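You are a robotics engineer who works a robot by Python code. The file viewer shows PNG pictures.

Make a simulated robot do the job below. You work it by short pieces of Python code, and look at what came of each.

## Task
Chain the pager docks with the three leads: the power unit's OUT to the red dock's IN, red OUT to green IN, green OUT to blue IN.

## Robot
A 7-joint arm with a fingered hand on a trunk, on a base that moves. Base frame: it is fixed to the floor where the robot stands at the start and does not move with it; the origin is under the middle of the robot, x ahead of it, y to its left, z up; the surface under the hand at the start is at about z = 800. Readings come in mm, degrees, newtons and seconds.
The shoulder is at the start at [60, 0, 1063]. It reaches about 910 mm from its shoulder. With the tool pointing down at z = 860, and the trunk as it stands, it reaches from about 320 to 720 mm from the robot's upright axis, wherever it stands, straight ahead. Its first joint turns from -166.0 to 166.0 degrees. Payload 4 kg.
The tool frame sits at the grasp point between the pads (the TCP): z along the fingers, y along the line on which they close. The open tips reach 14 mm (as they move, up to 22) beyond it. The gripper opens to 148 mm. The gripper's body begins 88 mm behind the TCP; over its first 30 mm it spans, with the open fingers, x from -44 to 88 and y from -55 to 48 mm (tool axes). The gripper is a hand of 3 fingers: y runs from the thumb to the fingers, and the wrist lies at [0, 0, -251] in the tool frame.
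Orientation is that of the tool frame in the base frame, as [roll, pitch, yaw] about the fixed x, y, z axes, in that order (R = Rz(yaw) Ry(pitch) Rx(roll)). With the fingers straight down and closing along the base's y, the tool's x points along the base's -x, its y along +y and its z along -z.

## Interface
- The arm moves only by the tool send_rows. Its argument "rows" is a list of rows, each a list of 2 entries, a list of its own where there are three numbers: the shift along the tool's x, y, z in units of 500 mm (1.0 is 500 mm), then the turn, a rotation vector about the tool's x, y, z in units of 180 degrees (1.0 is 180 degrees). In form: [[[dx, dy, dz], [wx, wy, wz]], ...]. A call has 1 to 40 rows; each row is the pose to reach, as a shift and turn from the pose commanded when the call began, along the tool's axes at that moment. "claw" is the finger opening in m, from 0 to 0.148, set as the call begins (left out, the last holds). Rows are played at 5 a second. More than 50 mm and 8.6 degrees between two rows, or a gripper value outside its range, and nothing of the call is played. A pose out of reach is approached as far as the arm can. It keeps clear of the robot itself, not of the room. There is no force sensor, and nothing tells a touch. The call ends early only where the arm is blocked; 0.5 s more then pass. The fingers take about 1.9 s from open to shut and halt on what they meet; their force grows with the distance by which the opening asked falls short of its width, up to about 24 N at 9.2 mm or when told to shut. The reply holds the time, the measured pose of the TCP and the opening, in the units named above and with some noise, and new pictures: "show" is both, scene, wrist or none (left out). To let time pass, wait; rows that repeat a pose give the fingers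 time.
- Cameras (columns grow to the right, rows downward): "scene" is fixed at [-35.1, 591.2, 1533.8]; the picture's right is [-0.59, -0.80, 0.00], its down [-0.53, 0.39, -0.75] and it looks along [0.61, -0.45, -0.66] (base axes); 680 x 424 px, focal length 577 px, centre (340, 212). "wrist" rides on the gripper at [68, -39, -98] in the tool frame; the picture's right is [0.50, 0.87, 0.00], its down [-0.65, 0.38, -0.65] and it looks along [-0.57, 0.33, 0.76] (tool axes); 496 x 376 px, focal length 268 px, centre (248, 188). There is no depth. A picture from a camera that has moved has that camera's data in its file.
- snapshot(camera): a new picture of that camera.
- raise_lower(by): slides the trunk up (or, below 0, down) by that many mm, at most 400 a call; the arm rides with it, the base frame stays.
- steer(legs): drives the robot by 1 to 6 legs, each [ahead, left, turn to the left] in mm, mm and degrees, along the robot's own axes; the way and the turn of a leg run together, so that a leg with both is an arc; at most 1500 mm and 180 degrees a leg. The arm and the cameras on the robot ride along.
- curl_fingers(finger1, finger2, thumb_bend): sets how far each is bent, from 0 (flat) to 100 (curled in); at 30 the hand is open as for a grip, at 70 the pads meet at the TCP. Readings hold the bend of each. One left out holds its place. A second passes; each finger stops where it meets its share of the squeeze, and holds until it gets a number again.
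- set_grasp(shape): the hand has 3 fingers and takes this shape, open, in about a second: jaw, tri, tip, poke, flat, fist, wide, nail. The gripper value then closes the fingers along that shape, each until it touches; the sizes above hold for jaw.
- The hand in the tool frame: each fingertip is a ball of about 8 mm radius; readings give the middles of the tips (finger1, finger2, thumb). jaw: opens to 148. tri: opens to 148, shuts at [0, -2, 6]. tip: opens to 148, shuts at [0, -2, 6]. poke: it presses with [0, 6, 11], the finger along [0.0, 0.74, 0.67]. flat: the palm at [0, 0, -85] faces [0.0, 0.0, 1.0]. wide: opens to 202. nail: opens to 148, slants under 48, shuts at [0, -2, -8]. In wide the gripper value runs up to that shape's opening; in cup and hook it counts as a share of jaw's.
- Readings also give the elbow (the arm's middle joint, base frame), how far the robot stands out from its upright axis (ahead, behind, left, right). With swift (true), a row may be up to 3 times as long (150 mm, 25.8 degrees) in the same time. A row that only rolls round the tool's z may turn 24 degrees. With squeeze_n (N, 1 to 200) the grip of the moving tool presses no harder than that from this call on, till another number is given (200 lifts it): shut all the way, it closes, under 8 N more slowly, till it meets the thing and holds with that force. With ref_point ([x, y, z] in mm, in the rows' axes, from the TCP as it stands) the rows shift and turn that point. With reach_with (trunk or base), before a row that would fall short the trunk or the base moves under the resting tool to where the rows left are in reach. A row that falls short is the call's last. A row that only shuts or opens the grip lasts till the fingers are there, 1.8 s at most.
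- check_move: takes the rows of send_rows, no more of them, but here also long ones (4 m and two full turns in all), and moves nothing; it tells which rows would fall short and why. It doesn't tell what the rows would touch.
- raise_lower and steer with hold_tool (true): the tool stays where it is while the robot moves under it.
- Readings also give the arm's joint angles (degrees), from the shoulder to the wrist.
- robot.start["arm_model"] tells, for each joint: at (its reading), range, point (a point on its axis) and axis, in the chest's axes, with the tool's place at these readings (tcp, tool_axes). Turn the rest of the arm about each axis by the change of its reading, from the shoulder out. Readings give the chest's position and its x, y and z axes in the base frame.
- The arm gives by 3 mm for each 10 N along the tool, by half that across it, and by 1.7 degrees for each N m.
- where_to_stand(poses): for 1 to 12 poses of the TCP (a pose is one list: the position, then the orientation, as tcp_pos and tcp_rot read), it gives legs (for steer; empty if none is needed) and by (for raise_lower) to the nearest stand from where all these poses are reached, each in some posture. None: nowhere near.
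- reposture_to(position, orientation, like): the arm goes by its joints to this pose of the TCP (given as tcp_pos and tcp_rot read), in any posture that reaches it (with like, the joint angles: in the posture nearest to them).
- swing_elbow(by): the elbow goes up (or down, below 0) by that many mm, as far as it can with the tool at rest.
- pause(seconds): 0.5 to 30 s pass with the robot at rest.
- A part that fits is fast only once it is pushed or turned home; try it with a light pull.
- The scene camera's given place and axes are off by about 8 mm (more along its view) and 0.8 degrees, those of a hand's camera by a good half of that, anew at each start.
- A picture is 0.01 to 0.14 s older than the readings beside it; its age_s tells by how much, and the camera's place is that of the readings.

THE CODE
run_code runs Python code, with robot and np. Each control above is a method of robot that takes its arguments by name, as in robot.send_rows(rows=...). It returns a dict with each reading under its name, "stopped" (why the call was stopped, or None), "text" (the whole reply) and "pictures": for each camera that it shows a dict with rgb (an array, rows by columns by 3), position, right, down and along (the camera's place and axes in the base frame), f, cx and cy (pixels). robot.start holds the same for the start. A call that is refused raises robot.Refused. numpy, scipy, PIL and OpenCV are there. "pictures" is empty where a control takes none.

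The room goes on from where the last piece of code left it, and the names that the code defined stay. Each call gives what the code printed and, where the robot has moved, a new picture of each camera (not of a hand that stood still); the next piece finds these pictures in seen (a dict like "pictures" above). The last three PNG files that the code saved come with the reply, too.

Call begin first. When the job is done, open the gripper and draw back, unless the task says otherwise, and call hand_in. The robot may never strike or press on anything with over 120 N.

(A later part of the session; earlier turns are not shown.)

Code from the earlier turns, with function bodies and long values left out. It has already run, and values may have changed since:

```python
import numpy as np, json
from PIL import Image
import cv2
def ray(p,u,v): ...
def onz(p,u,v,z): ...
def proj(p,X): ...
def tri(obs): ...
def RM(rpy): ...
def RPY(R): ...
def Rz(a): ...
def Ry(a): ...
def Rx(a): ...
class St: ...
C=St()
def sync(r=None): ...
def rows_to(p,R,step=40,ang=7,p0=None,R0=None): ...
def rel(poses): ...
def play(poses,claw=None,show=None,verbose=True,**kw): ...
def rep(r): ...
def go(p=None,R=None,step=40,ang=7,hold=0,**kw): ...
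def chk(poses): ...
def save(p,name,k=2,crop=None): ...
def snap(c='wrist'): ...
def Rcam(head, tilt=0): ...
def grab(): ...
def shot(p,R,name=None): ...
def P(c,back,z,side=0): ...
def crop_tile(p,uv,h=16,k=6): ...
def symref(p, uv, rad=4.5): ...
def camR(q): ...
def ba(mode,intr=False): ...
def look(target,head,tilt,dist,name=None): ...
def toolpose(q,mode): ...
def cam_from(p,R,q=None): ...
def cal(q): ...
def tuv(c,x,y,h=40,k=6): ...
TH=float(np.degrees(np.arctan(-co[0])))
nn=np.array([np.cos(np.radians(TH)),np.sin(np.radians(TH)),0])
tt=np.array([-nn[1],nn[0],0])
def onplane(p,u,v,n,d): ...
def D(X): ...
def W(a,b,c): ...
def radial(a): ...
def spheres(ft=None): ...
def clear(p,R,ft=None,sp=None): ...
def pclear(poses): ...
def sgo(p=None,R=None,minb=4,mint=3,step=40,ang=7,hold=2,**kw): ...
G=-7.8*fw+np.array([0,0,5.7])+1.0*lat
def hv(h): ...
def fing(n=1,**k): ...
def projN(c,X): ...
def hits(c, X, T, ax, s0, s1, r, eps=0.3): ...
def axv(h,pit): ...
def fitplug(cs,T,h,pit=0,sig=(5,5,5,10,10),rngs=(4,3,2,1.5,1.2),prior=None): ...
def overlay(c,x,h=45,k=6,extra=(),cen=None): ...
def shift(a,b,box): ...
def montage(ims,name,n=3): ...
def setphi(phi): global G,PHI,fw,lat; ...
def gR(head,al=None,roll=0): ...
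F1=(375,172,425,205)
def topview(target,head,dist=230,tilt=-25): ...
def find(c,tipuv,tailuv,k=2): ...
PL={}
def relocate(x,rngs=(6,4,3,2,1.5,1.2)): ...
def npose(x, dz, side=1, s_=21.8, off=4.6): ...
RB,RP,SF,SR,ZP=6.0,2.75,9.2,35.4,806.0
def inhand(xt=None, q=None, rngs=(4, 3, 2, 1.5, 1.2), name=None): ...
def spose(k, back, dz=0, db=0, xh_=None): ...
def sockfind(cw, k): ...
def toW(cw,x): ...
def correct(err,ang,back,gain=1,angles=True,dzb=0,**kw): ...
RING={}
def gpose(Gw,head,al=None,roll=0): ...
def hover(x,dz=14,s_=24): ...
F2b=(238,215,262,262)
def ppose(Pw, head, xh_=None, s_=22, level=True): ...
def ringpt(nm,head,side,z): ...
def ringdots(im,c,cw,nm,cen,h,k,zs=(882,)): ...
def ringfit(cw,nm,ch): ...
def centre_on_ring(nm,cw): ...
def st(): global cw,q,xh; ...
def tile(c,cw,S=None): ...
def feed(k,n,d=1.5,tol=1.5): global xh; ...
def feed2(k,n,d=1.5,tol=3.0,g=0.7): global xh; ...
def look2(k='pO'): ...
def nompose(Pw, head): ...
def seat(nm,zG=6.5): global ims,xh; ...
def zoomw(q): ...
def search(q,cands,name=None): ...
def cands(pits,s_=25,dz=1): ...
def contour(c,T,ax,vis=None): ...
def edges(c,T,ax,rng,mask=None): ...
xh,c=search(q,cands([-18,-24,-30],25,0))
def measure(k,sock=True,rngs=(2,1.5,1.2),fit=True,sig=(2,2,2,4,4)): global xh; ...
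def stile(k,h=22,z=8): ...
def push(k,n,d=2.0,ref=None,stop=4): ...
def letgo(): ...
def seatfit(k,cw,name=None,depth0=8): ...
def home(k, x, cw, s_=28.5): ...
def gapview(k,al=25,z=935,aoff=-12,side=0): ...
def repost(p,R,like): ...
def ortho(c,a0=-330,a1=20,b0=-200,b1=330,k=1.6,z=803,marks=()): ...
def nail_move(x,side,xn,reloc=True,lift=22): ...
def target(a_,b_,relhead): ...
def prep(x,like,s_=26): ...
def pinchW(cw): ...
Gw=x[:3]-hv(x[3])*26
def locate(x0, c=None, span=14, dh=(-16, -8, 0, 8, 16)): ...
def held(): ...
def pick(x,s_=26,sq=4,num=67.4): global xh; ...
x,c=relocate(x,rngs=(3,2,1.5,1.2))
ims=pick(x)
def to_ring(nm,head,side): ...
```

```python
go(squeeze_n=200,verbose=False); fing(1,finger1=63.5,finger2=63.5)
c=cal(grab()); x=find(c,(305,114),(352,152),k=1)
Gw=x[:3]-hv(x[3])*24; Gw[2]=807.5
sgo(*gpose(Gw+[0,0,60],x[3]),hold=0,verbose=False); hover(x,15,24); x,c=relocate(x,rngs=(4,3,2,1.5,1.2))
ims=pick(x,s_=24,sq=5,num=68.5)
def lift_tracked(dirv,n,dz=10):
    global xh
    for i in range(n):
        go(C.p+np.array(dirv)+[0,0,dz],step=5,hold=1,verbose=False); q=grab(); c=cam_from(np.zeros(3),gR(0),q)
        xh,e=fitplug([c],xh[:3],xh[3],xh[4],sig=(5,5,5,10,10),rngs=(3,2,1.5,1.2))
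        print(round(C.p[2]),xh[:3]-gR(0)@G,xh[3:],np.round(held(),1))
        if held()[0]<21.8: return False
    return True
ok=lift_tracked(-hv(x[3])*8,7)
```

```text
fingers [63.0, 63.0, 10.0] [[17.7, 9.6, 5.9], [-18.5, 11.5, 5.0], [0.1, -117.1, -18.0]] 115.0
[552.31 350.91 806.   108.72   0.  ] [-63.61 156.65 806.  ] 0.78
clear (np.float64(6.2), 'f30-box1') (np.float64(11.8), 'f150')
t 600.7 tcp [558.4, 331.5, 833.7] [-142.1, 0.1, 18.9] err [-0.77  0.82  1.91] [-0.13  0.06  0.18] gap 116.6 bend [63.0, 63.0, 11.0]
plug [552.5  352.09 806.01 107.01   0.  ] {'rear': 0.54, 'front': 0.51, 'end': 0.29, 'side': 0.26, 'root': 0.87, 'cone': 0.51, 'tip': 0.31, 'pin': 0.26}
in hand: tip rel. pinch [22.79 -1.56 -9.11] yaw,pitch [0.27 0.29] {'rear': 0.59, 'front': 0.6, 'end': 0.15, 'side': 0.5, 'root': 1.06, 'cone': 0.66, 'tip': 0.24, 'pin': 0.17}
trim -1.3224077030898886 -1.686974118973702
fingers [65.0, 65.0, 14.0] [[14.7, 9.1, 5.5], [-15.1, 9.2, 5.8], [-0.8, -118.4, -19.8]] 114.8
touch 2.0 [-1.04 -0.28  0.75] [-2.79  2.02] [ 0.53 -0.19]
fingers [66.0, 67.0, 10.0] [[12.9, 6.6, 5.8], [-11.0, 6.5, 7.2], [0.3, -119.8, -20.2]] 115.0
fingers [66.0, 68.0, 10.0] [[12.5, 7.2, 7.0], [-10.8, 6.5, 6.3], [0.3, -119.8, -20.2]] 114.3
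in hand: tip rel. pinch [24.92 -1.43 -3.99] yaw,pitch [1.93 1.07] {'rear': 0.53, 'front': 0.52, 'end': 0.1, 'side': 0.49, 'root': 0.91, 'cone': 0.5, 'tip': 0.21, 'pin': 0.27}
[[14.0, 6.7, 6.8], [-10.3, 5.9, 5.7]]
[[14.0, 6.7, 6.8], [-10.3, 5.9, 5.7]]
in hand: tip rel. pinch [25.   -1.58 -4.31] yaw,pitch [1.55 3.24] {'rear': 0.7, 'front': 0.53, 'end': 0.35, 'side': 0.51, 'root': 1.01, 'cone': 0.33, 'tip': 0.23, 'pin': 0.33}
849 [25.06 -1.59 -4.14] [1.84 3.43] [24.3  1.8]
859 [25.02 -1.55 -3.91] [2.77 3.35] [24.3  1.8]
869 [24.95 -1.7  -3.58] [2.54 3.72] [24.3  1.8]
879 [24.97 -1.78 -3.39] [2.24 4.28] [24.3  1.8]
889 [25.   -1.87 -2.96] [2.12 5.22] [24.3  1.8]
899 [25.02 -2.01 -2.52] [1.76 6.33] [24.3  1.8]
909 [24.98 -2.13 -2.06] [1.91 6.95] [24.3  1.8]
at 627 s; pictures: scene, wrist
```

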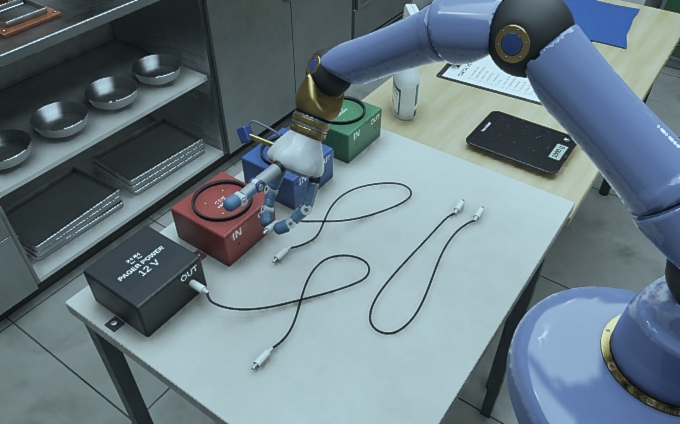

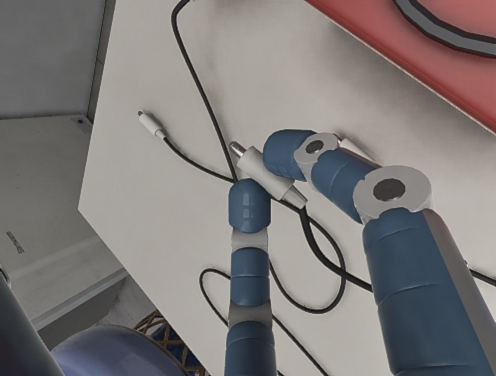

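```python
if to_ring('r',100,1): seat('r'); montage(ims,'m',4)
```

```text
clear (np.float64(6.3), 'f30-box1') (np.float64(91.3), 'f30')
t 629.9 tcp [652.2, 299.9, 909.7] [-141.8, -0.2, 10.0] err [ 0.87  0.3  -0.1 ] [ 0.23 -0.16  0.  ] gap 114.4 bend [65.0, 68.0, 12.0]
[371.8, 66.4, 1184.2] [-11.2, 64.2, 5.9, 45.7, 35.0, 71.0, 81.7] (np.float64(24.3), np.float64(1.8499999999999996))
tips [ 15.13  75.98 900.36] [[14.0, 6.7, 6.8], [-10.3, 5.9, 5.7]]
in hand: tip rel. pinch [25.03 -1.65 -2.48] yaw,pitch [2.02 8.61] {'rear': 0.3, 'front': 0.48, 'end': 0.12, 'side': 0.63, 'root': 0.48, 'cone': 0.37, 'tip': 0.68, 'pin': 0.18}
off ring 0.572775240041068 tips z 900.3590324198826
off ring 1.3108339651680012 tips z 897.2197642239745
tips [ 16.11  76.08 892.19] [[15.3, 6.8, 8.1], [-10.0, 4.4, 5.4]]
in hand: tip rel. pinch [25.53 -2.82 -2.49] yaw,pitch [ 1.18 -0.85] {'rear': 0.62, 'front': 0.39, 'end': 0.08, 'side': 0.65, 'root': 1.02, 'cone': 0.45, 'tip': 0.23, 'pin': 0.32}
fingers [66.0, 66.0, 24.0] [[13.1, 8.8, 5.8], [-14.2, 6.4, 4.5], [-0.4, -115.4, -16.3]] 110.9
tips [ 14.52  75.46 888.39] [[13.1, 8.8, 5.8], [-14.2, 6.4, 4.5]]
in hand: tip rel. pinch [22.12 -2.71  2.02] yaw,pitch [-5.29  1.99] {'rear': 0.49, 'front': 0.36, 'end': 0.6, 'side': 0.49, 'root': 0.49, 'cone': 0.46, 'tip': 0.69, 'pin': 0.46}
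at 636 s; pictures: scene, wrist, m.png
```

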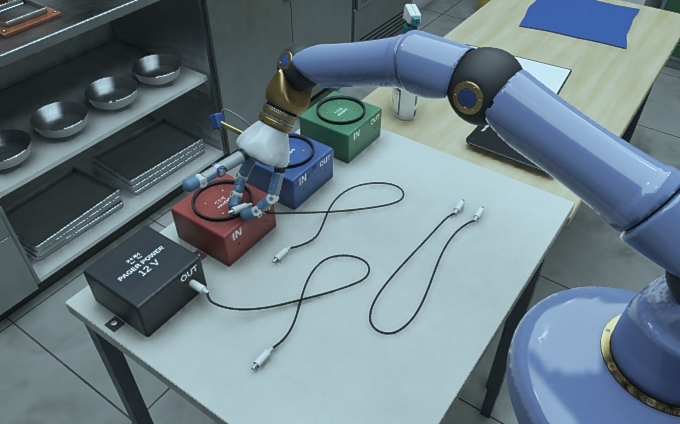

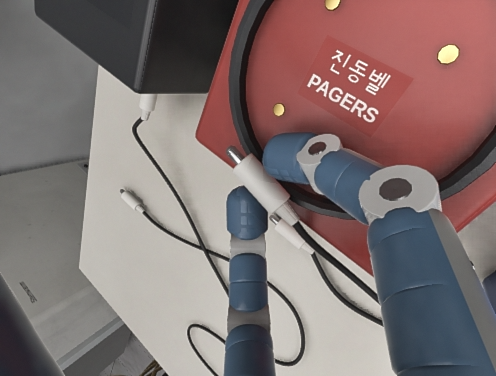

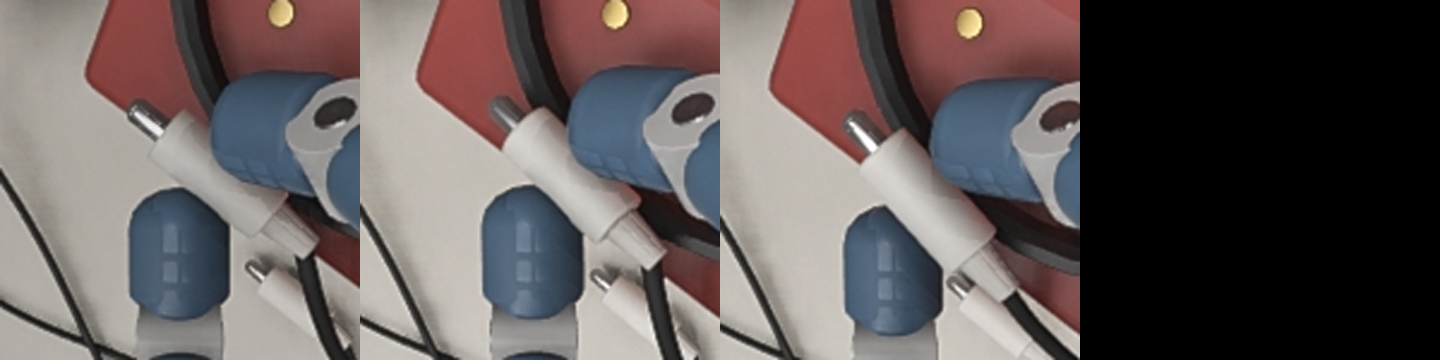

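```python
def regrip(head,s_want=25.5):
    global ims
    ims=[]
    fing(1,finger1=65.4,finger2=65.4)
    rel_=xh[:3]-gR(0)@G; zc=rel_[2]-rel_[0]*np.tan(np.radians(xh[4]))
    back=np.clip(s_want-rel_[0],-2,4); dn=np.clip(2.2-zc,-1,1.5); print('back',back,'down',dn)
    go(C.p+[0,0,-dn]-hv(head)*back,step=1,hold=1,verbose=False,squeeze_n=8); st()
    fing(1,finger1=70,finger2=70); go(hold=2,verbose=False); st()
    go(C.p+[0,0,8],step=2,hold=1,verbose=False); st()
regrip(100); montage(ims,'m',4)
```

```text
fingers [65.0, 65.0, 3.0] [[15.1, 9.4, 5.8], [-15.5, 9.1, 6.2], [0.2, -117.8, -18.9]] 114.4
back 3.3846540094929516 down 0.94776555674391
tips [ 14.06  70.36 884.8 ] [[15.1, 9.4, 5.8], [-15.5, 9.1, 6.2]]
in hand: tip rel. pinch [23.87 -1.63  4.62] yaw,pitch [-6.77  7.8 ] {'rear': 0.38, 'front': 0.61, 'end': 0.43, 'side': 0.58, 'cone': 0.79, 'tip': 0.55, 'pin': 0.63}
fingers [66.0, 66.0, 10.0] [[11.8, 6.0, 7.6], [-11.8, 5.7, 8.1], [0.3, -119.8, -20.3]] 113.5
tips [ 14.62  74.09 884.48] [[11.3, 7.1, 8.7], [-11.7, 6.0, 9.1]]
in hand: tip rel. pinch [22.39 -3.15  5.49] yaw,pitch [-18.47  23.61] {'rear': 0.46, 'front': 0.25, 'end': 0.47, 'side': 0.61, 'cone': 1.02, 'tip': 0.8, 'pin': 0.17}
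tips [ 13.97  74.33 892.66] [[12.4, 8.2, 9.5], [-11.7, 6.0, 9.1]]
in hand: tip rel. pinch [22.41 -3.74  4.67] yaw,pitch [-19.74  22.19] {'rear': 0.52, 'front': 0.26, 'end': 0.38, 'side': 0.54, 'cone': 0.75, 'tip': 0.66, 'pin': 0.19}
at 643 s; pictures: scene, wrist, m.png
```

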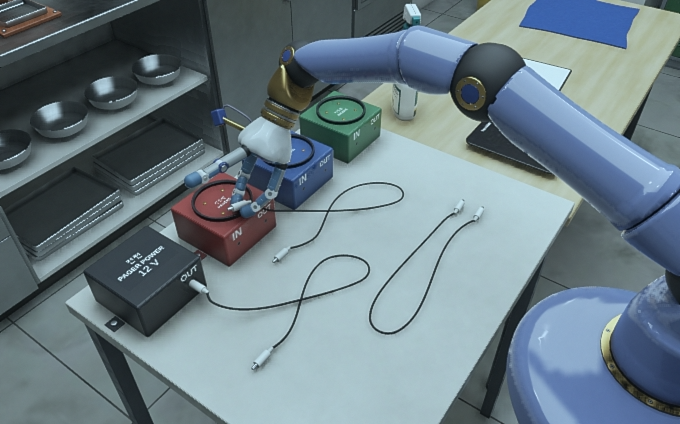

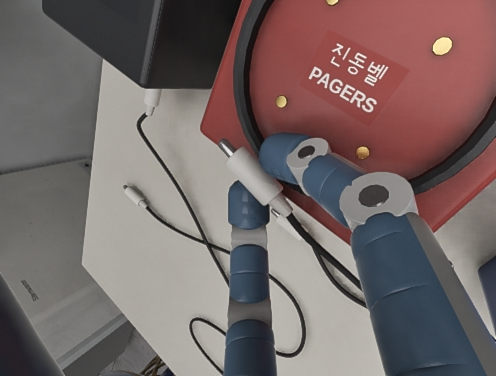

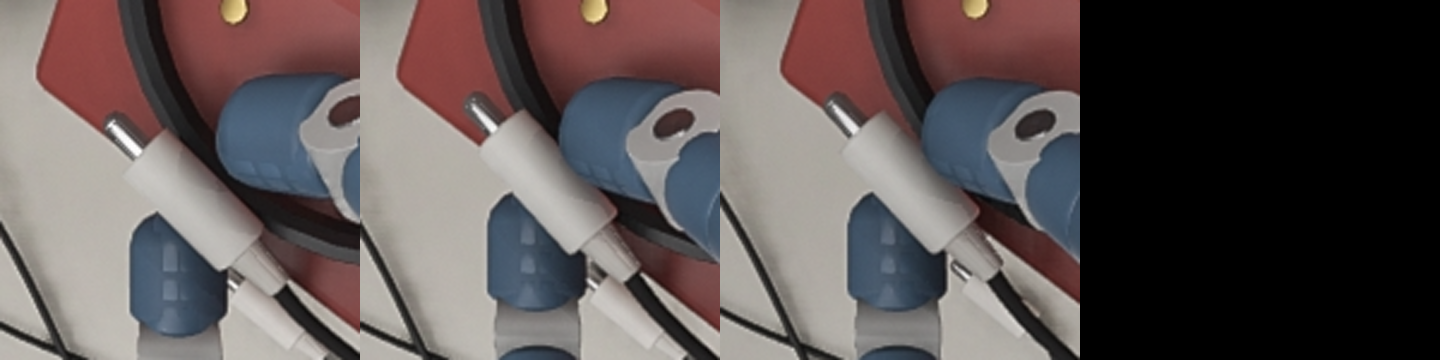

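```python
def cands2(ss,pits,dzs=(1,),yaws=(0,)): return [np.array([*(gR(0)@G+[0,0,dz]+axv(y_,p_)*s_),y_,p_]) for s_ in ss for p_ in pits for dz in dzs for y_ in yaws]
xh,c=search(grab(),cands2((25,28),(0,7),(1,),(-5,0)))
def carry(a_,b_,z=850):
    sgo(C.p+[0,0,12],step=6,hold=0,minb=-9,verbose=False)
    p,R=nompose(W(a_,b_,z),TH); sgo([p[0],p[1],C.p[2]],R,step=12,ang=4,hold=0); r=sgo(p,R,step=12); print(r['joint angles'],r['elbow'],held())
def thumb():
    global xh
    ims=[]
    xh,c=search(grab(),cands2((25,28),(0,7),(1,),(-5,0,5))); ims.append(overlay(c,xh,h=45,k=4,cen=(250,172)))
    fing(3,thumb_bend=57)
    for b in (62,64.5,66,67,68,69):
        r=robot.curl_fingers(thumb_bend=b); C.last=r
    print(r['fingertips']); q=grab(); xh,c=search(q,cands2((25,28),(-8,-16,-24))); ims.append(overlay(c,xh,h=45,k=4,cen=(250,172)))
    return ims
carry(-100,32); ims=thumb(); montage(ims,'m',4)
```

```text
score 95.2 [26.69 -3.25  3.97] [-5.42  5.06]
clear (np.float64(9.0), 'f30-box1') (np.float64(94.0), 'f30')
t 648.4 tcp [557.9, 223.3, 917.8] [-142.3, 0.1, -71.1] err [0.61 1.85 2.24] [-0.    0.32  0.32] gap 115.3 bend [68.0, 69.0, 8.0]
clear (np.float64(60.7), 'f270-box1') (np.float64(42.4), 'f30')
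t 650.1 tcp [557.0, 221.9, 862.8] [-142.4, 0.0, -71.0] err [-0.29  0.45  1.1 ] [-0.13  0.38  0.42] gap 115.3 bend [68.0, 69.0, 8.0]
[-0.7, 36.5, 30.3, 120.3, 56.1, -21.8, 120.3] [284.7, 24.1, 1319.6] (np.float64(16.5), np.float64(0.15000000000000036))
score 28.6 [27.54 -1.26  3.14] [-2.31  4.15]
fingers [68.0, 69.0, 30.0] [[8.4, 6.8, 7.7], [-8.1, 6.1, 6.4], [-0.5, -77.7, 9.3]] 70.0
[[8.4, 6.8, 7.7], [-8.1, 6.1, 6.4], [0.2, -10.3, 5.8]]
score 22.2 [23.3   4.96 -2.59] [12.42 -9.89]
at 660 s; pictures: scene, wrist, m.png
```

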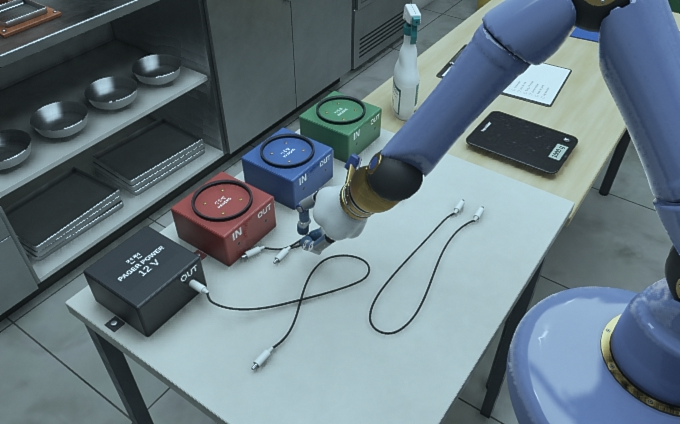

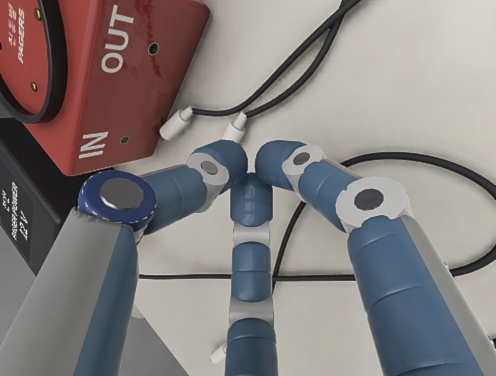

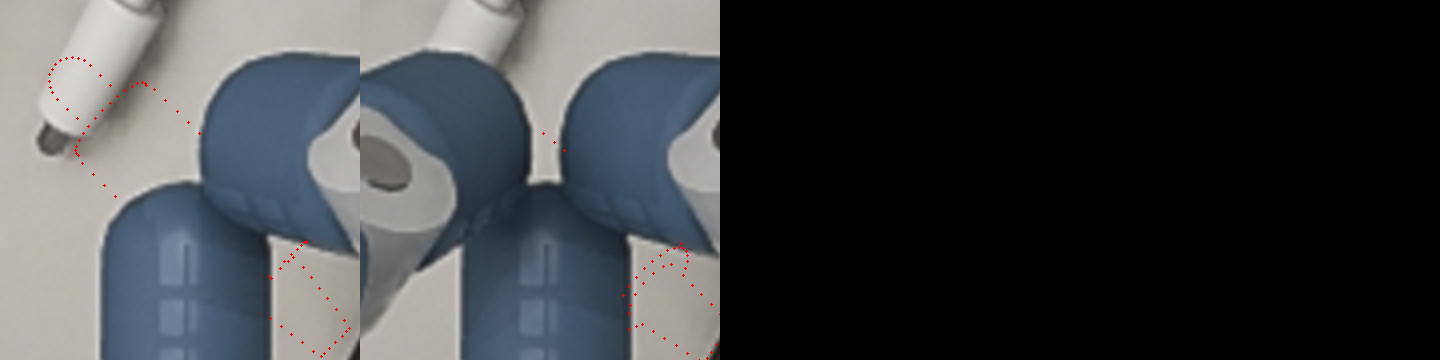

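```python
go(squeeze_n=200,verbose=False); sgo(C.p-nn*30+[0,0,90],step=20)
robot.set_grasp(shape='jaw'); go(claw=0.148,hold=4,verbose=False)
c=topview([610,230,806],TH+120,270,tilt=-15); print(C.last['joint angles'])
Image.fromarray(ortho(c,a0=-250,b0=-220,b1=230,k=2)).save('map.png')
```

```text
clear (np.float64(81.4), 'f270-box1') (np.float64(49.9), 'f30')
t 662.3 tcp [527.3, 211.8, 951.6] [-142.0, 0.0, -71.4] err [-1.56 -0.09 -0.1 ] [-0.   -0.    0.02] gap 3.8 bend [68.0, 69.0, 69.0]
clear (np.float64(52.0), 'f150-box1') (np.float64(107.0), 'f150')
t 666.5 tcp [660.2, 186.2, 942.1] [-172.6, -12.8, -72.1] err [-1.24  1.44 -1.26] [0.08 0.26 0.14] gap 146.2 bend [30.0, 30.0, 31.0]
[-5.2, 54.2, 36.4, 59.7, 134.8, -72.2, 23.1]
Traceback (most recent call last):
  File "code83", line 5, in <module>
    Image.fromarray(ortho(c,a0=-250,b0=-220,b1=230,k=2)).save('map.png')
                    ~~~~~^^^^^^^^^^^^^^^^^^^^^^^^^^^^^^
  File "code72", line 7, in ortho
    y=int((a1-av)*k); im[y,::4]=(255,0,0); cv2.putText(im,str(av),(0,y-2),0,.4,(255,0,0),1)
                      ~~^^^^^^^
IndexError: index 540 is out of bounds for axis 0 with size 540
at 667 s; pictures: scene, wrist
```

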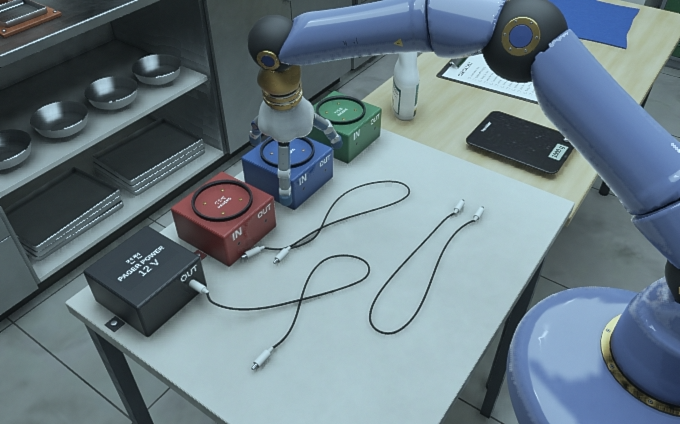

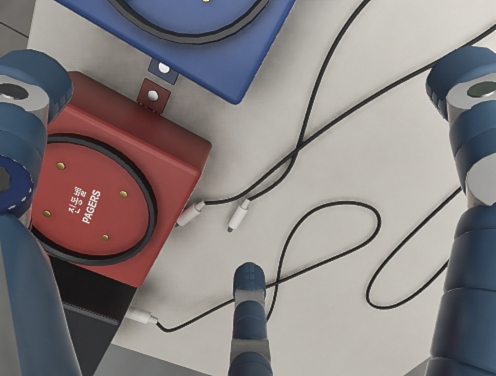

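```python
PL['C2']=find(c,(177,227),(204,202),k=1); PL['C1']=find(c,(229,233),(248,199),k=1)
Image.fromarray(ortho(c,a0=-249,b0=-199,b1=230,k=2)).save('map.png')
```

```text
[625.59 321.49 806.    89.83  -0.  ] [ -3.52 105.41 806.  ] 0.63
[581.54 282.4  806.   110.7    0.  ] [-57.73  82.4  806.  ] 0.76
at 667 s; pictures: map.png
```

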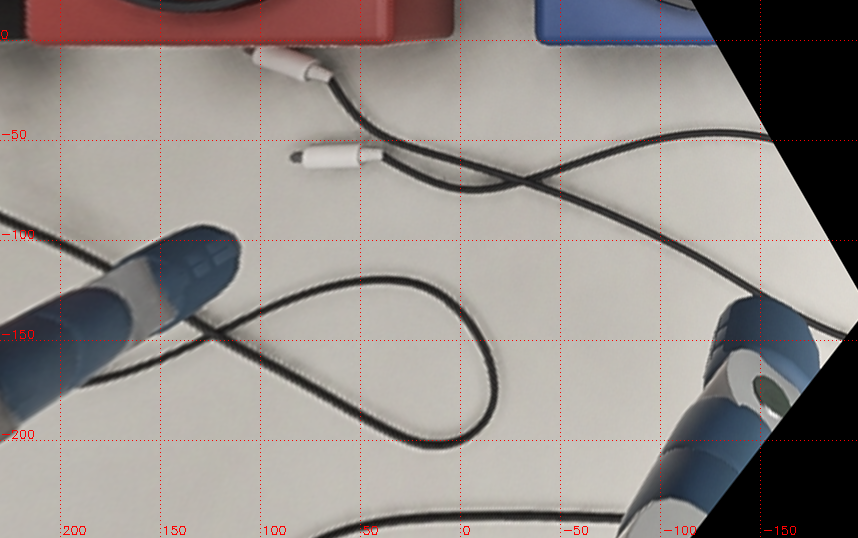

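```python
def rpose(a_,b_,z,head=None,al=0):
    R=gR(TH if head is None else head,al); return W(a_,b_,z)-R@np.array(C.last['fingertips'][2]),R
sgo(C.p-nn*120+[0,0,40],step=30)
fing(2,finger1=0,finger2=0,thumb_bend=33)
repost(*rpose(-60,64,960),[-20,30,20,100,10,50,-160])
sgo(*rpose(-37,64,850)); r=sgo(*rpose(-37,64,812),step=8,mint=-2); print(r['fingertips'],r['joint angles'])
ims=[grab()['rgb']]
r=sgo(*rpose(-72,64,812),step=4,mint=-2); print(r['fingertips']); ims.append(grab()['rgb'])
sgo(*rpose(-68,64,850),step=8,mint=-2); c=cal(grab()); montage(ims,'m',2)
```

```text
clear (np.float64(59.2), 'f270-box2') (np.float64(109.5), 'f150')
t 668.3 tcp [545.9, 148.6, 983.1] [-172.4, -13.0, -72.1] err [-1.79  2.07 -0.26] [-0.05  0.01  0.18] gap 146.2 bend [30.0, 30.0, 31.0]
fingers [0.0, 0.0, 14.0] [[98.2, 55.6, -14.2], [-97.7, 56.1, -14.4], [-0.7, -80.8, 5.6]] 154.5
t 674.5 tcp [508.5, 237.0, 964.4] [179.9, -0.2, -71.3] err [-0.38 -0.83 -1.2 ] [-0.22  0.03  0.12] gap 152.7 bend [0.0, 0.0, 19.0]
[-22.1, 31.5, 8.3, 87.0, -5.1, 62.0, -167.1] [247.6, 83.4, 1335.7] None
clear (np.float64(28.0), 'f270-box1') (np.float64(41.0), 'f270')
t 675.9 tcp [531.8, 246.5, 855.4] [179.9, -0.1, -71.4] err [0.04 0.14 0.5 ] [-0.13  0.06  0.02] gap 152.8 bend [0.0, 0.0, 19.0]
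clear (np.float64(28.0), 'f270-box1') (np.float64(3.0), 'f270')
t 677.3 tcp [532.0, 246.9, 816.9] [179.9, -0.1, -71.4] err [0.24 0.54 0.  ] [-0.13  0.06  0.02] gap 152.8 bend [0.0, 0.0, 19.0]
[[98.2, 55.6, -14.2], [-97.7, 56.1, -14.4], [0.1, -79.4, 4.9]] [-19.3, 48.5, 12.5, 85.9, -12.9, 47.1, -161.9]
clear (np.float64(35.0), 'f270-box1') (np.float64(3.0), 'f270')
t 679.9 tcp [499.1, 234.3, 816.3] [180.0, -0.1, -71.4] err [ 0.52 -0.91 -0.6 ] [-0.09 -0.03  0.02] gap 154.6 bend [0.0, 0.0, 17.0]
[[98.2, 55.6, -14.2], [-97.7, 56.1, -14.4], [0.4, -81.4, 4.1]]
clear (np.float64(59.0), 'f270-box1') (np.float64(11.6), 'f270')
t 681.9 tcp [501.5, 235.3, 853.6] [179.9, -0.1, -71.4] err [-0.52 -1.28 -0.1 ] [-0.13  0.06  0.02] gap 154.0 bend [0.0, 0.0, 19.0]
at 682 s; pictures: scene, wrist, m.png
```

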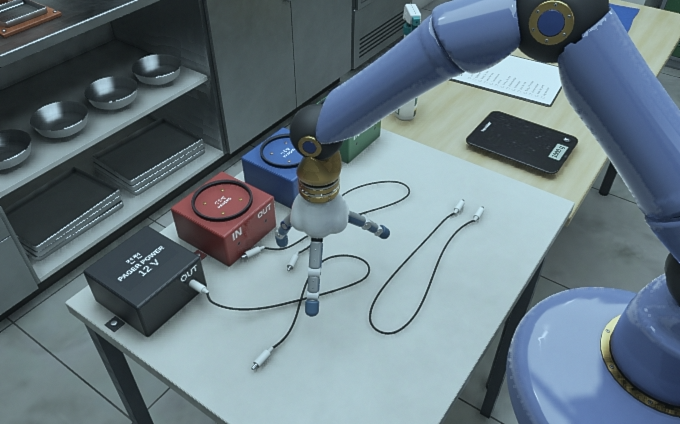

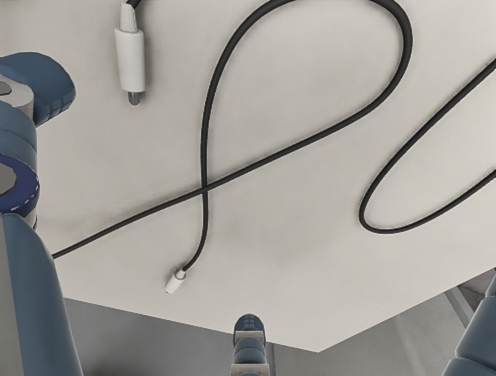

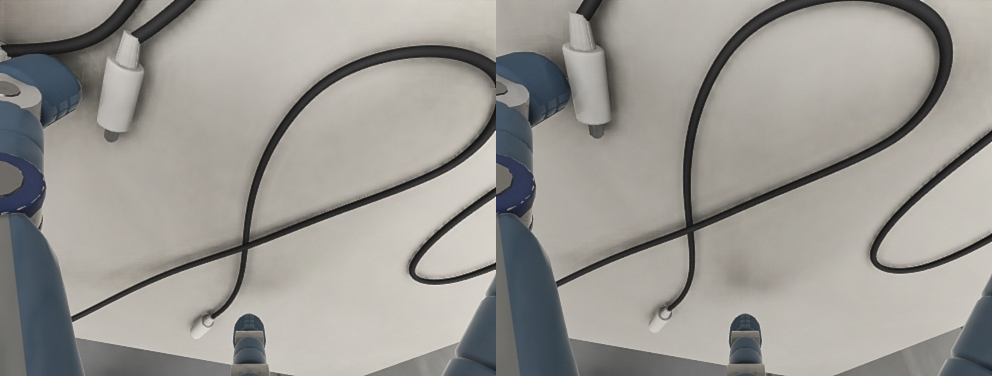

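```python
PL['C1']=find(c,(137,105),(127,2),k=1)
sgo(C.p+[0,0,90]); robot.set_grasp(shape='jaw'); go(claw=0.06,hold=3,verbose=False)
ims,x=nail_move(PL['C1'],-1,target(-78,140,65)); montage(ims,'m',4); PL['C1']=x
```

```text
[552.25 270.16 805.98 126.77   0.01] [-89.4   80.13 805.98] 0.98
clear (np.float64(59.0), 'f270-box1') (np.float64(48.5), 'f270')
t 683.4 tcp [503.3, 238.6, 944.4] [180.0, -0.1, -71.4] err [1.28 2.02 0.7 ] [-0.09 -0.03  0.02] gap 154.0 bend [0.0, 0.0, 19.0]
[[18.8, 10.5, -8.4], [-17.3, 11.3, -7.9], [0.1, -21.8, -7.9]] [-5.7, 47.5, 36.2, 73.7, -28.0, 67.6, -173.2]
clear (np.float64(23.8), 'cam-box1') (np.float64(21.0), 'f30')
t 694.8 tcp [562.1, 251.1, 824.5] [-180.0, 0.0, -53.3] err [0.49 1.16 0.5 ] [ 0.   -0.   -0.07] gap 26.9 bend [68.0, 68.0, 56.0]
plug [553.54 271.07 806.01 126.42   0.01] {'rear': 0.58, 'front': 0.49, 'end': 0.53, 'side': 0.32, 'root': 0.39, 'cone': 0.37, 'tip': 0.27, 'pin': 0.17}
clear (np.float64(6.3), 'cam-box1') (np.float64(-1.5), 'f30')
t 696.6 tcp [562.3, 250.4, 802.3] [-180.0, 0.0, -53.3] err [0.1  0.03 0.8 ] [ 0.  -0.   0.1] gap 26.9 bend [68.0, 68.0, 56.0]
[[10.2, 7.9, -9.7], [-10.0, 8.3, -8.7], [0.0, -16.4, -9.3]]
[[10.2, 7.9, -9.7], [-10.0, 8.3, -8.7], [0.0, -16.4, -9.3]] 14.9
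clear (np.float64(21.5), 'f270-box1') (np.float64(20.5), 'f30')
t 703.5 tcp [540.0, 331.1, 822.8] [179.7, -0.1, -96.5] err [ 0.6   0.04 -0.7 ] [-0.07  0.31 -0.08] gap 14.9 bend [73.0, 73.0, 59.0]
[-21.4, 57.5, 23.9, 69.8, -23.8, 57.5, -125.2] 14.9
plug [545.19 354.55 806.01  87.93   0.01] {'rear': 0.59, 'front': 0.54, 'end': 0.68, 'side': 0.19, 'root': 0.56, 'cone': 0.27, 'tip': 0.4, 'pin': 1.02}
at 708 s; pictures: scene, wrist, m.png
```

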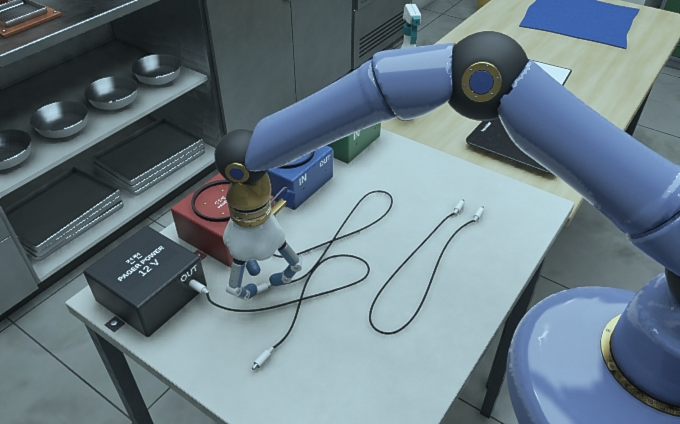

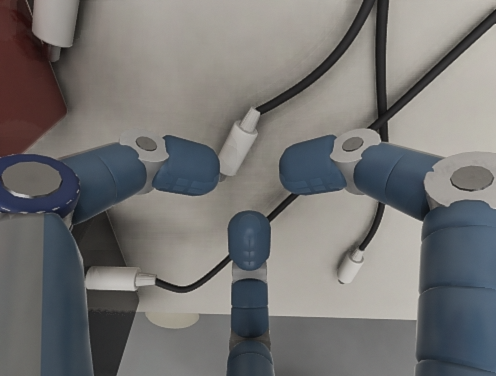

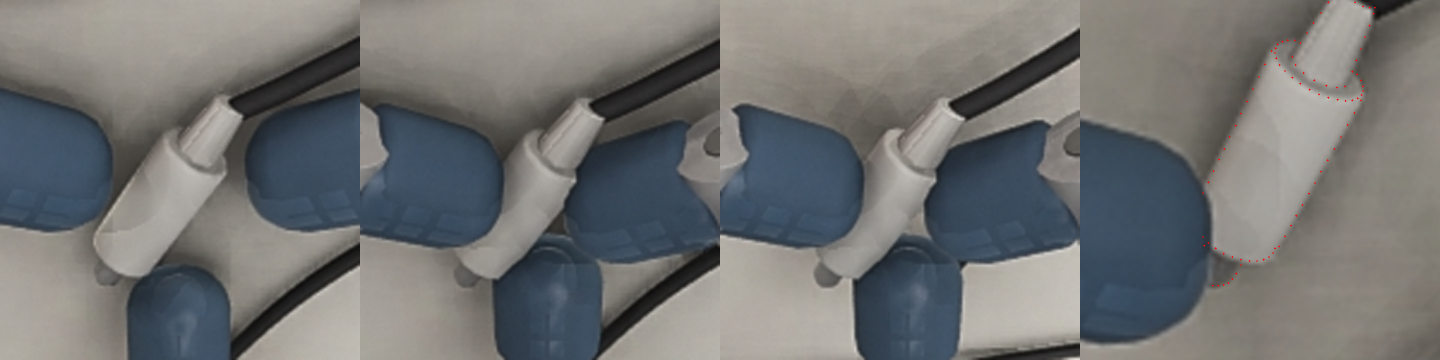

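```python
sgo(C.p+[-20,0,130],step=30,mint=-9,minb=0)
robot.set_grasp(shape='jaw'); go(claw=0.148,hold=3,verbose=False); fing(2,finger1=0,finger2=0,thumb_bend=33)
sgo(*rpose(-40,62,960)); sgo(*rpose(-14,62,885),hold=0,minb=1); sgo(*rpose(-12,62,835),step=10,minb=1)
ims=[grab()['rgb']]
r=sgo(*rpose(-11.5,62,812),step=3,mint=-2,minb=1); print(r['fingertips']); ims.append(grab()['rgb'])
r=sgo(*rpose(-45,64,812),step=3,mint=-2,minb=1); print(r['fingertips']); ims.append(grab()['rgb'])
montage(ims,'m',3)
```

```text
clear (np.float64(23.3), 'f270-box1') (np.float64(34.6), 'f30')
t 709.6 tcp [519.9, 330.7, 961.4] [179.8, 0.0, -96.5] err [ 0.5  -0.36  1.4 ] [ 0.02  0.2  -0.08] gap 27.0 bend [67.0, 67.0, 56.0]
fingers [0.0, 0.0, 24.0] [[97.8, 55.8, -13.9], [-97.8, 56.9, -14.0], [0.4, -76.2, 4.6]] 150.2
clear (np.float64(68.8), 'f270-box1') (np.float64(146.8), 'f270')
t 715.0 tcp [532.2, 246.3, 963.6] [-179.8, 0.1, -71.3] err [-0.29  1.48 -1.  ] [ 0.16 -0.16  0.12] gap 149.8 bend [0.0, 0.0, 24.0]
clear (np.float64(5.0), 'f270-box1') (np.float64(76.0), 'f270')
t 715.9 tcp [557.1, 255.5, 891.7] [179.9, 0.0, -71.4] err [-0.95  1.99  1.6 ] [-0.03  0.09  0.02] gap 149.8 bend [0.0, 0.0, 24.0]
clear (np.float64(3.0), 'f270-box1') (np.float64(26.0), 'f270')
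t 717.5 tcp [558.6, 253.7, 839.3] [-179.6, 0.0, -71.3] err [-1.34 -0.45 -0.8 ] [ 0.13 -0.38  0.12] gap 150.6 bend [0.0, 0.0, 26.0]
clear (np.float64(1.8), 'f270-box1') (np.float64(3.0), 'f270')
t 719.9 tcp [557.6, 253.3, 818.6] [-179.6, 0.1, -71.3] err [-1.52 -0.15  1.8 ] [ 0.22 -0.35  0.12] gap 152.1 bend [0.0, 0.0, 25.0]
[[97.8, 55.8, -13.9], [-97.8, 56.9, -14.0], [-0.2, -78.2, 4.2]]
clear (np.float64(8.0), 'f270-box1') (np.float64(3.0), 'f270')
t 723.1 tcp [526.5, 242.7, 816.1] [-179.9, 0.1, -71.4] err [ 1.09 -1.21 -0.1 ] [ 0.13 -0.06  0.02] gap 153.3 bend [0.0, 0.0, 23.0]
[[97.8, 55.8, -13.9], [-97.8, 56.9, -14.0], [0.2, -80.2, 2.6]]
at 723 s; pictures: scene, wrist, m.png
```

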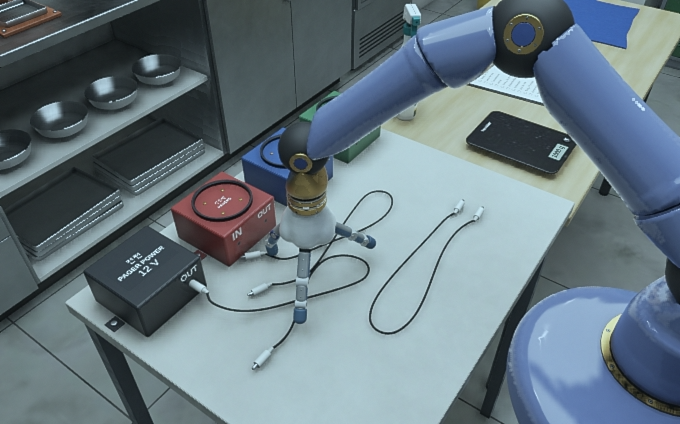

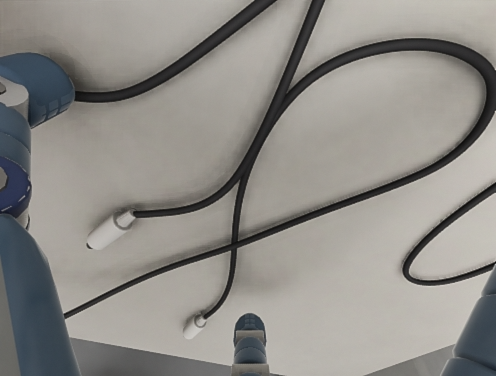

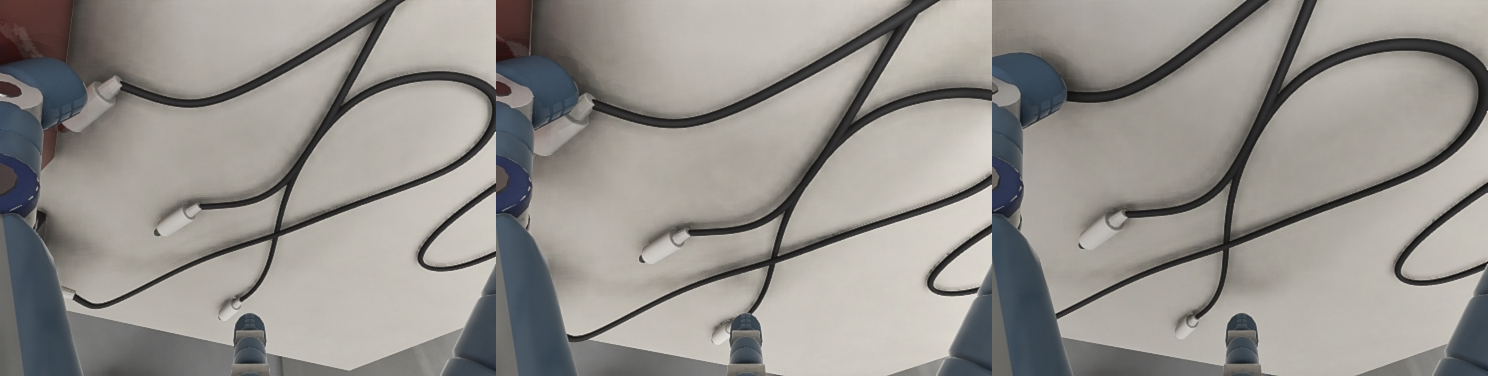

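```python
sgo(C.p+[0,0,30],step=8,mint=-3,hold=0); sgo(C.p+nn*75+tt*0+[0,0,110],step=20)
c=cal(grab()); Image.fromarray(ortho(c,a0=-199,b0=-99,b1=230,k=2.5)).save('map.png')
```

```text
clear (np.float64(34.0), 'f270-box1') (np.float64(12.1), 'f270')
t 724.6 tcp [525.0, 243.6, 847.2] [-179.9, 0.1, -71.4] err [-0.41 -0.31  1.  ] [ 0.13 -0.06  0.02] gap 153.3 bend [0.0, 0.0, 23.0]
Traceback (most recent call last):
  File "code88", line 2, in <module>
    sgo(C.p+[0,0,30],step=8,mint=-3,hold=0); sgo(C.p+nn*75+tt*0+[0,0,110],step=20)
                                             ~~~^^^^^^^^^^^^^^^^^^^^^^^^^^^^^^^^^^
  File "code15", line 32, in sgo
    if b[0]<minb or t[0]<mint: raise Exception('clearance %s %s'%(b,t))
                               ^^^^^^^^^^^^^^^^^^^^^^^^^^^^^^^^^^^^^^^^
Exception: clearance (np.float64(3.7), 'f270-box1') (np.float64(41.1), 'f270')
at 725 s; pictures: scene, wrist
```

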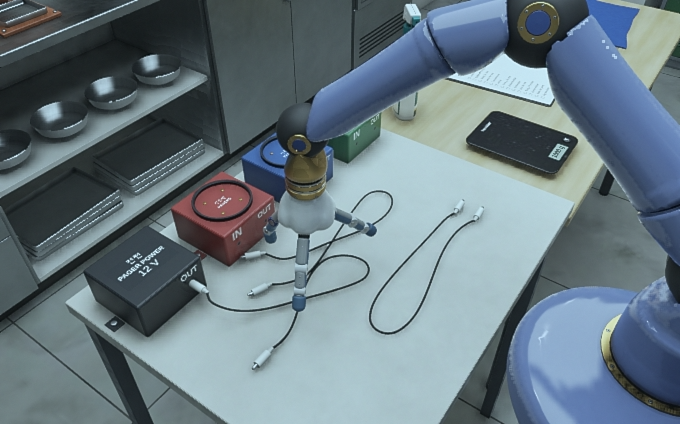

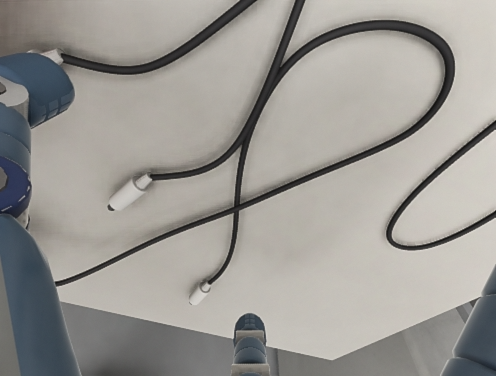

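```python
sgo(C.p+[0,0,90],step=25,hold=0); sgo(C.p+nn*70-tt*10,step=20)
c=cal(grab()); Image.fromarray(ortho(c,a0=-199,b0=-99,b1=230,k=2.5)).save('map.png')
```

```text
clear (np.float64(34.0), 'f270-box1') (np.float64(42.1), 'f270')
t 725.9 tcp [523.4, 245.4, 936.8] [-179.9, 0.1, -71.4] err [-2.01  1.49  0.6 ] [ 0.13 -0.06  0.02] gap 153.3 bend [0.0, 0.0, 23.0]
clear (np.float64(39.6), 'f270-box1') (np.float64(124.6), 'f270')
t 727.1 tcp [594.0, 255.9, 936.3] [-180.0, 0.1, -71.3] err [-0.94 -0.84  0.1 ] [0.09 0.03 0.12] gap 153.3 bend [0.0, 0.0, 23.0]
at 727 s; pictures: scene, wrist, map.png
```

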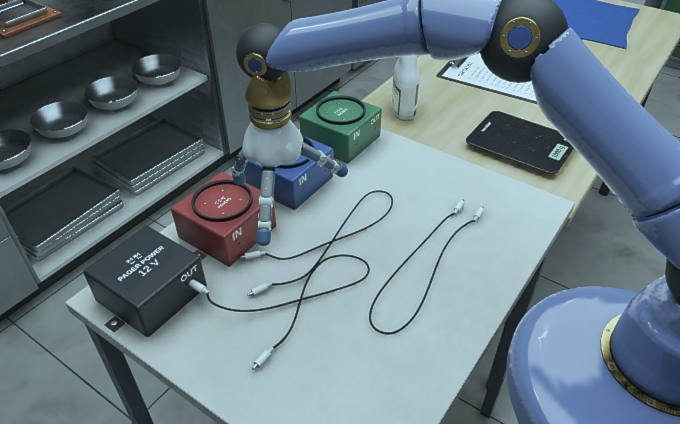

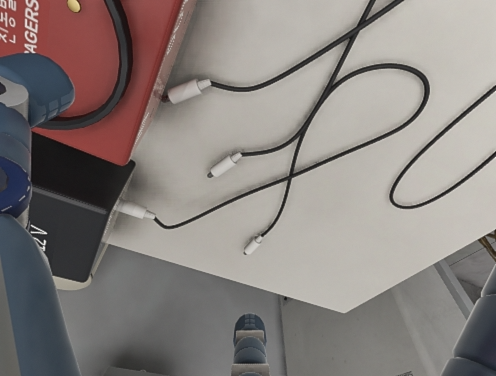

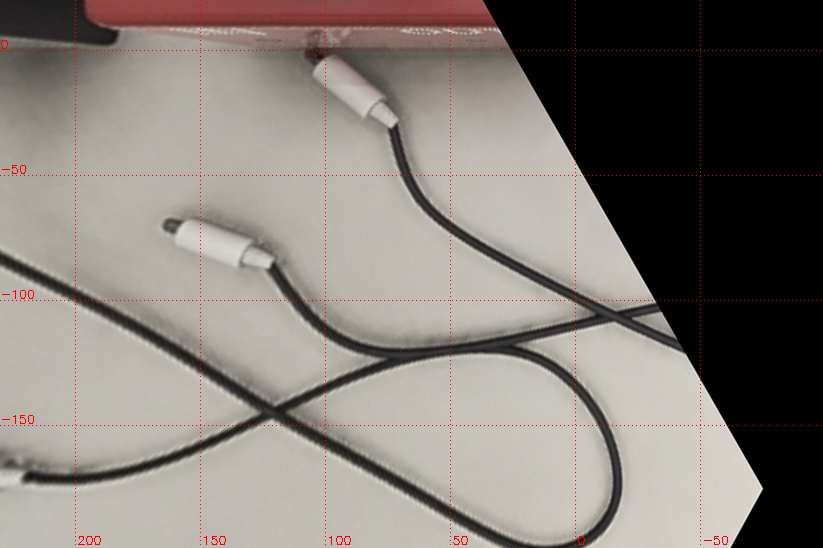

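```python
sgo(*rpose(-40,66,930),verbose=False); sgo(*rpose(-15,66,885),hold=0,minb=1,verbose=False); sgo(*rpose(-13,66,835),step=10,minb=1,verbose=False)
r=sgo(*rpose(-13,66,812),step=3,mint=-2,minb=1)
r=sgo(*rpose(-20,78,812),step=3,mint=-2,minb=1,hold=0,verbose=False); r=sgo(*rpose(-30,88,812),step=3,mint=-2,minb=1)
sgo(*rpose(-30,84,850),step=8,mint=-3,hold=0,verbose=False); sgo(C.p+[0,0,80],step=25,hold=0,verbose=False); sgo(C.p+nn*55-tt*20,step=20,verbose=False)
c=cal(grab()); Image.fromarray(ortho(c,a0=-149,b0=-49,b1=200,k=2.5)).save('map.png')
```

```text
clear (np.float64(4.0), 'f270-box1') (np.float64(3.0), 'f270')
t 733.2 tcp [553.4, 256.8, 814.3] [-179.8, 0.1, -71.3] err [ 0.32  1.05 -0.3 ] [ 0.16 -0.16  0.12] gap 153.3 bend [0.0, 0.0, 23.0]
clear (np.float64(16.0), 'f270-box1') (np.float64(3.0), 'f270')
t 736.0 tcp [530.3, 271.3, 814.2] [-179.8, 0.1, -71.3] err [ 0.34  0.12 -0.4 ] [ 0.16 -0.16  0.12] gap 153.3 bend [0.0, 0.0, 23.0]
at 740 s; pictures: scene, wrist, map.png
```

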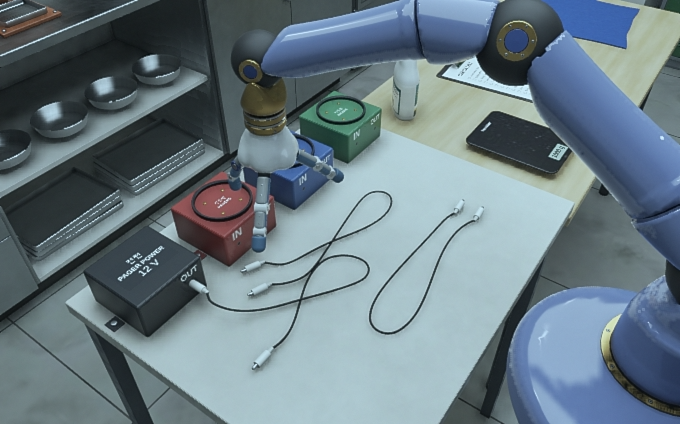

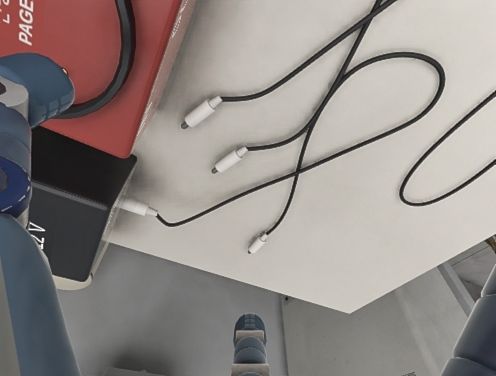

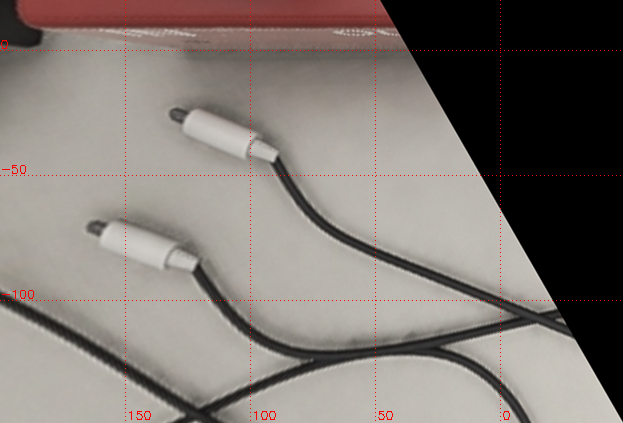

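```python
PL['C2']=find(c,(182,127),(220,99),k=1); PL['C1']=find(c,(212,172),(247,149),k=1)
x,c=prep(PL['C1'],[-20,45,0,90,50,50,70],s_=24)
ims=pick(x,s_=24,sq=5,num=68.5)
ok=held()[0]>21.8 and lift_tracked(-hv(x[3])*14,4,17.5)
if ok and to_ring('r',88,1): seat('r'); montage(ims,'m',4)
```

```text
[597.87 337.87 806.    85.6    0.01] [-24.58 129.77 806.  ] 0.75
[545.24 354.27 806.    87.86   0.01] [-69.24 162.09 806.  ] 0.74
t 750.0 tcp [514.4, 323.6, 999.3] [-141.8, 0.0, -2.0] err [-0.04  0.67 -0.7 ] [ 0.2  -0.01  0.14] gap 21.5 bend [65.0, 64.0, 64.0]
[-31.2, 28.8, -14.1, 95.8, 54.8, 54.6, 78.8] [227.2, 91.6, 1345.6] None
fingers [63.0, 63.0, 8.0] [[18.0, 10.2, 6.1], [-17.9, 9.8, 4.8], [-0.8, -118.0, -18.2]] 116.6
clear (np.float64(32.7), 'cam-box1') (np.float64(11.7), 'f30')
t 754.9 tcp [543.2, 334.2, 832.3] [-141.9, 0.0, -2.3] err [-1.24  1.27  0.51] [ 0.1  -0.   -0.16] gap 117.1 bend [63.0, 63.0, 11.0]
[-26.0, 49.6, -7.7, 92.0, 67.8, 44.1, 60.6] [313.7, 116.3, 1256.3]
plug [546.65 354.54 805.98  88.51   0.  ] {'rear': 0.48, 'front': 0.38, 'end': 0.34, 'side': 0.29, 'root': 0.91, 'cone': 0.41, 'tip': 0.25, 'pin': 0.23}
in hand: tip rel. pinch [23.26 -0.76 -9.2 ] yaw,pitch [-0.35  0.26] {'rear': 0.59, 'front': 0.47, 'end': 0.12, 'side': 0.55, 'root': 0.98, 'cone': 0.51, 'tip': 0.13, 'pin': 0.18}
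trim -0.7888489261299996 -0.9567591649880622
fingers [65.0, 65.0, 13.0] [[14.9, 9.5, 5.6], [-14.9, 8.3, 6.7], [-0.5, -118.0, -18.7]] 114.7
touch 2.4 [-1.67 -0.13  0.94] [0.53 0.48] [1.12 0.27]
fingers [66.0, 67.0, 9.0] [[13.0, 6.4, 6.3], [-11.1, 5.3, 6.2], [-0.5, -118.9, -22.4]] 115.0
fingers [66.0, 67.0, 9.0] [[14.6, 7.4, 6.1], [-10.7, 6.3, 6.0], [-0.5, -118.9, -22.4]] 115.0
in hand: tip rel. pinch [25.97 -2.34 -4.4 ] yaw,pitch [-0.08  0.3 ] {'rear': 0.78, 'front': 0.5, 'end': 0.09, 'side': 0.6, 'root': 0.98, 'cone': 0.51, 'tip': 0.2, 'pin': 0.22}
[[14.6, 7.4, 6.1], [-11.1, 7.7, 6.0]]
[[14.6, 7.4, 6.1], [-11.1, 7.7, 6.0]]
in hand: tip rel. pinch [25.75 -1.98 -4.22] yaw,pitch [1.04 2.93] {'rear': 0.71, 'front': 0.46, 'end': 0.09, 'side': 0.37, 'root': 0.98, 'cone': 0.45, 'tip': 0.18, 'pin': 0.26}
857 [25.92 -2.15 -3.9 ] [0.45 4.15] [25.7  1.8]
874 [25.74 -2.45 -2.77] [1.12 4.9 ] [25.7  1.8]
892 [25.76 -2.3  -2.5 ] [1.2  6.95] [24.4  2. ]
909 [26.78 -2.36 -1.85] [-1.67  8.87] [22.8  0.6]
clear (np.float64(6.7), 'f30-box1') (np.float64(91.7), 'f30')
t 782.8 tcp [652.0, 311.9, 910.5] [-142.0, 0.1, -1.7] err [-0.06  1.02  0.63] [0.  0.1 0.3] gap 110.8 bend [67.0, 68.0, 0.0]
[347.9, 100.2, 1218.1] [-21.2, 57.6, -13.0, 59.6, 54.8, 63.6, 81.0] (np.float64(22.8), np.float64(0.5999999999999996))
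tips [ 17.22  86.54 901.9 ] [[12.0, 6.9, 6.3], [-10.8, 6.3, 5.9]]
in hand: tip rel. pinch [24.84 -5.85  6.12] yaw,pitch [8.27 1.62] {'rear': 0.41, 'front': 0.1, 'end': 0.36, 'side': 0.6, 'root': 0.41, 'cone': 0.49, 'tip': 0.58, 'pin': 0.06}
off ring 1.377155859778341 tips z 901.8950886628759
off ring 0.5414378243038271 tips z 896.4080567474583
tips [ 17.91  85.55 889.44] [[12.0, 6.9, 6.3], [-10.8, 6.3, 5.9]]
in hand: tip rel. pinch [23.49 -3.68  8.93] yaw,pitch [16.76  0.04] {'rear': 0.47, 'front': 0.11, 'end': 0.38, 'side': 0.48, 'root': 0.38, 'cone': 0.68, 'tip': 0.05, 'pin': 0.06}
fingers [66.0, 66.0, 22.0] [[12.8, 7.5, 6.0], [-13.6, 7.8, 5.7], [0.0, -114.9, -17.1]] 110.4
tips [ 17.68  84.82 886.33] [[12.8, 7.5, 6.0], [-13.6, 7.8, 5.7]]
in hand: tip rel. pinch [21.27 -0.76  2.73] yaw,pitch [-11.42  17.13] {'rear': 0.72, 'front': 0.23, 'end': 0.65, 'side': 0.69, 'cone': 0.6, 'tip': 0.08, 'pin': 0.09}
at 789 s; pictures: scene, wrist, m.png
```

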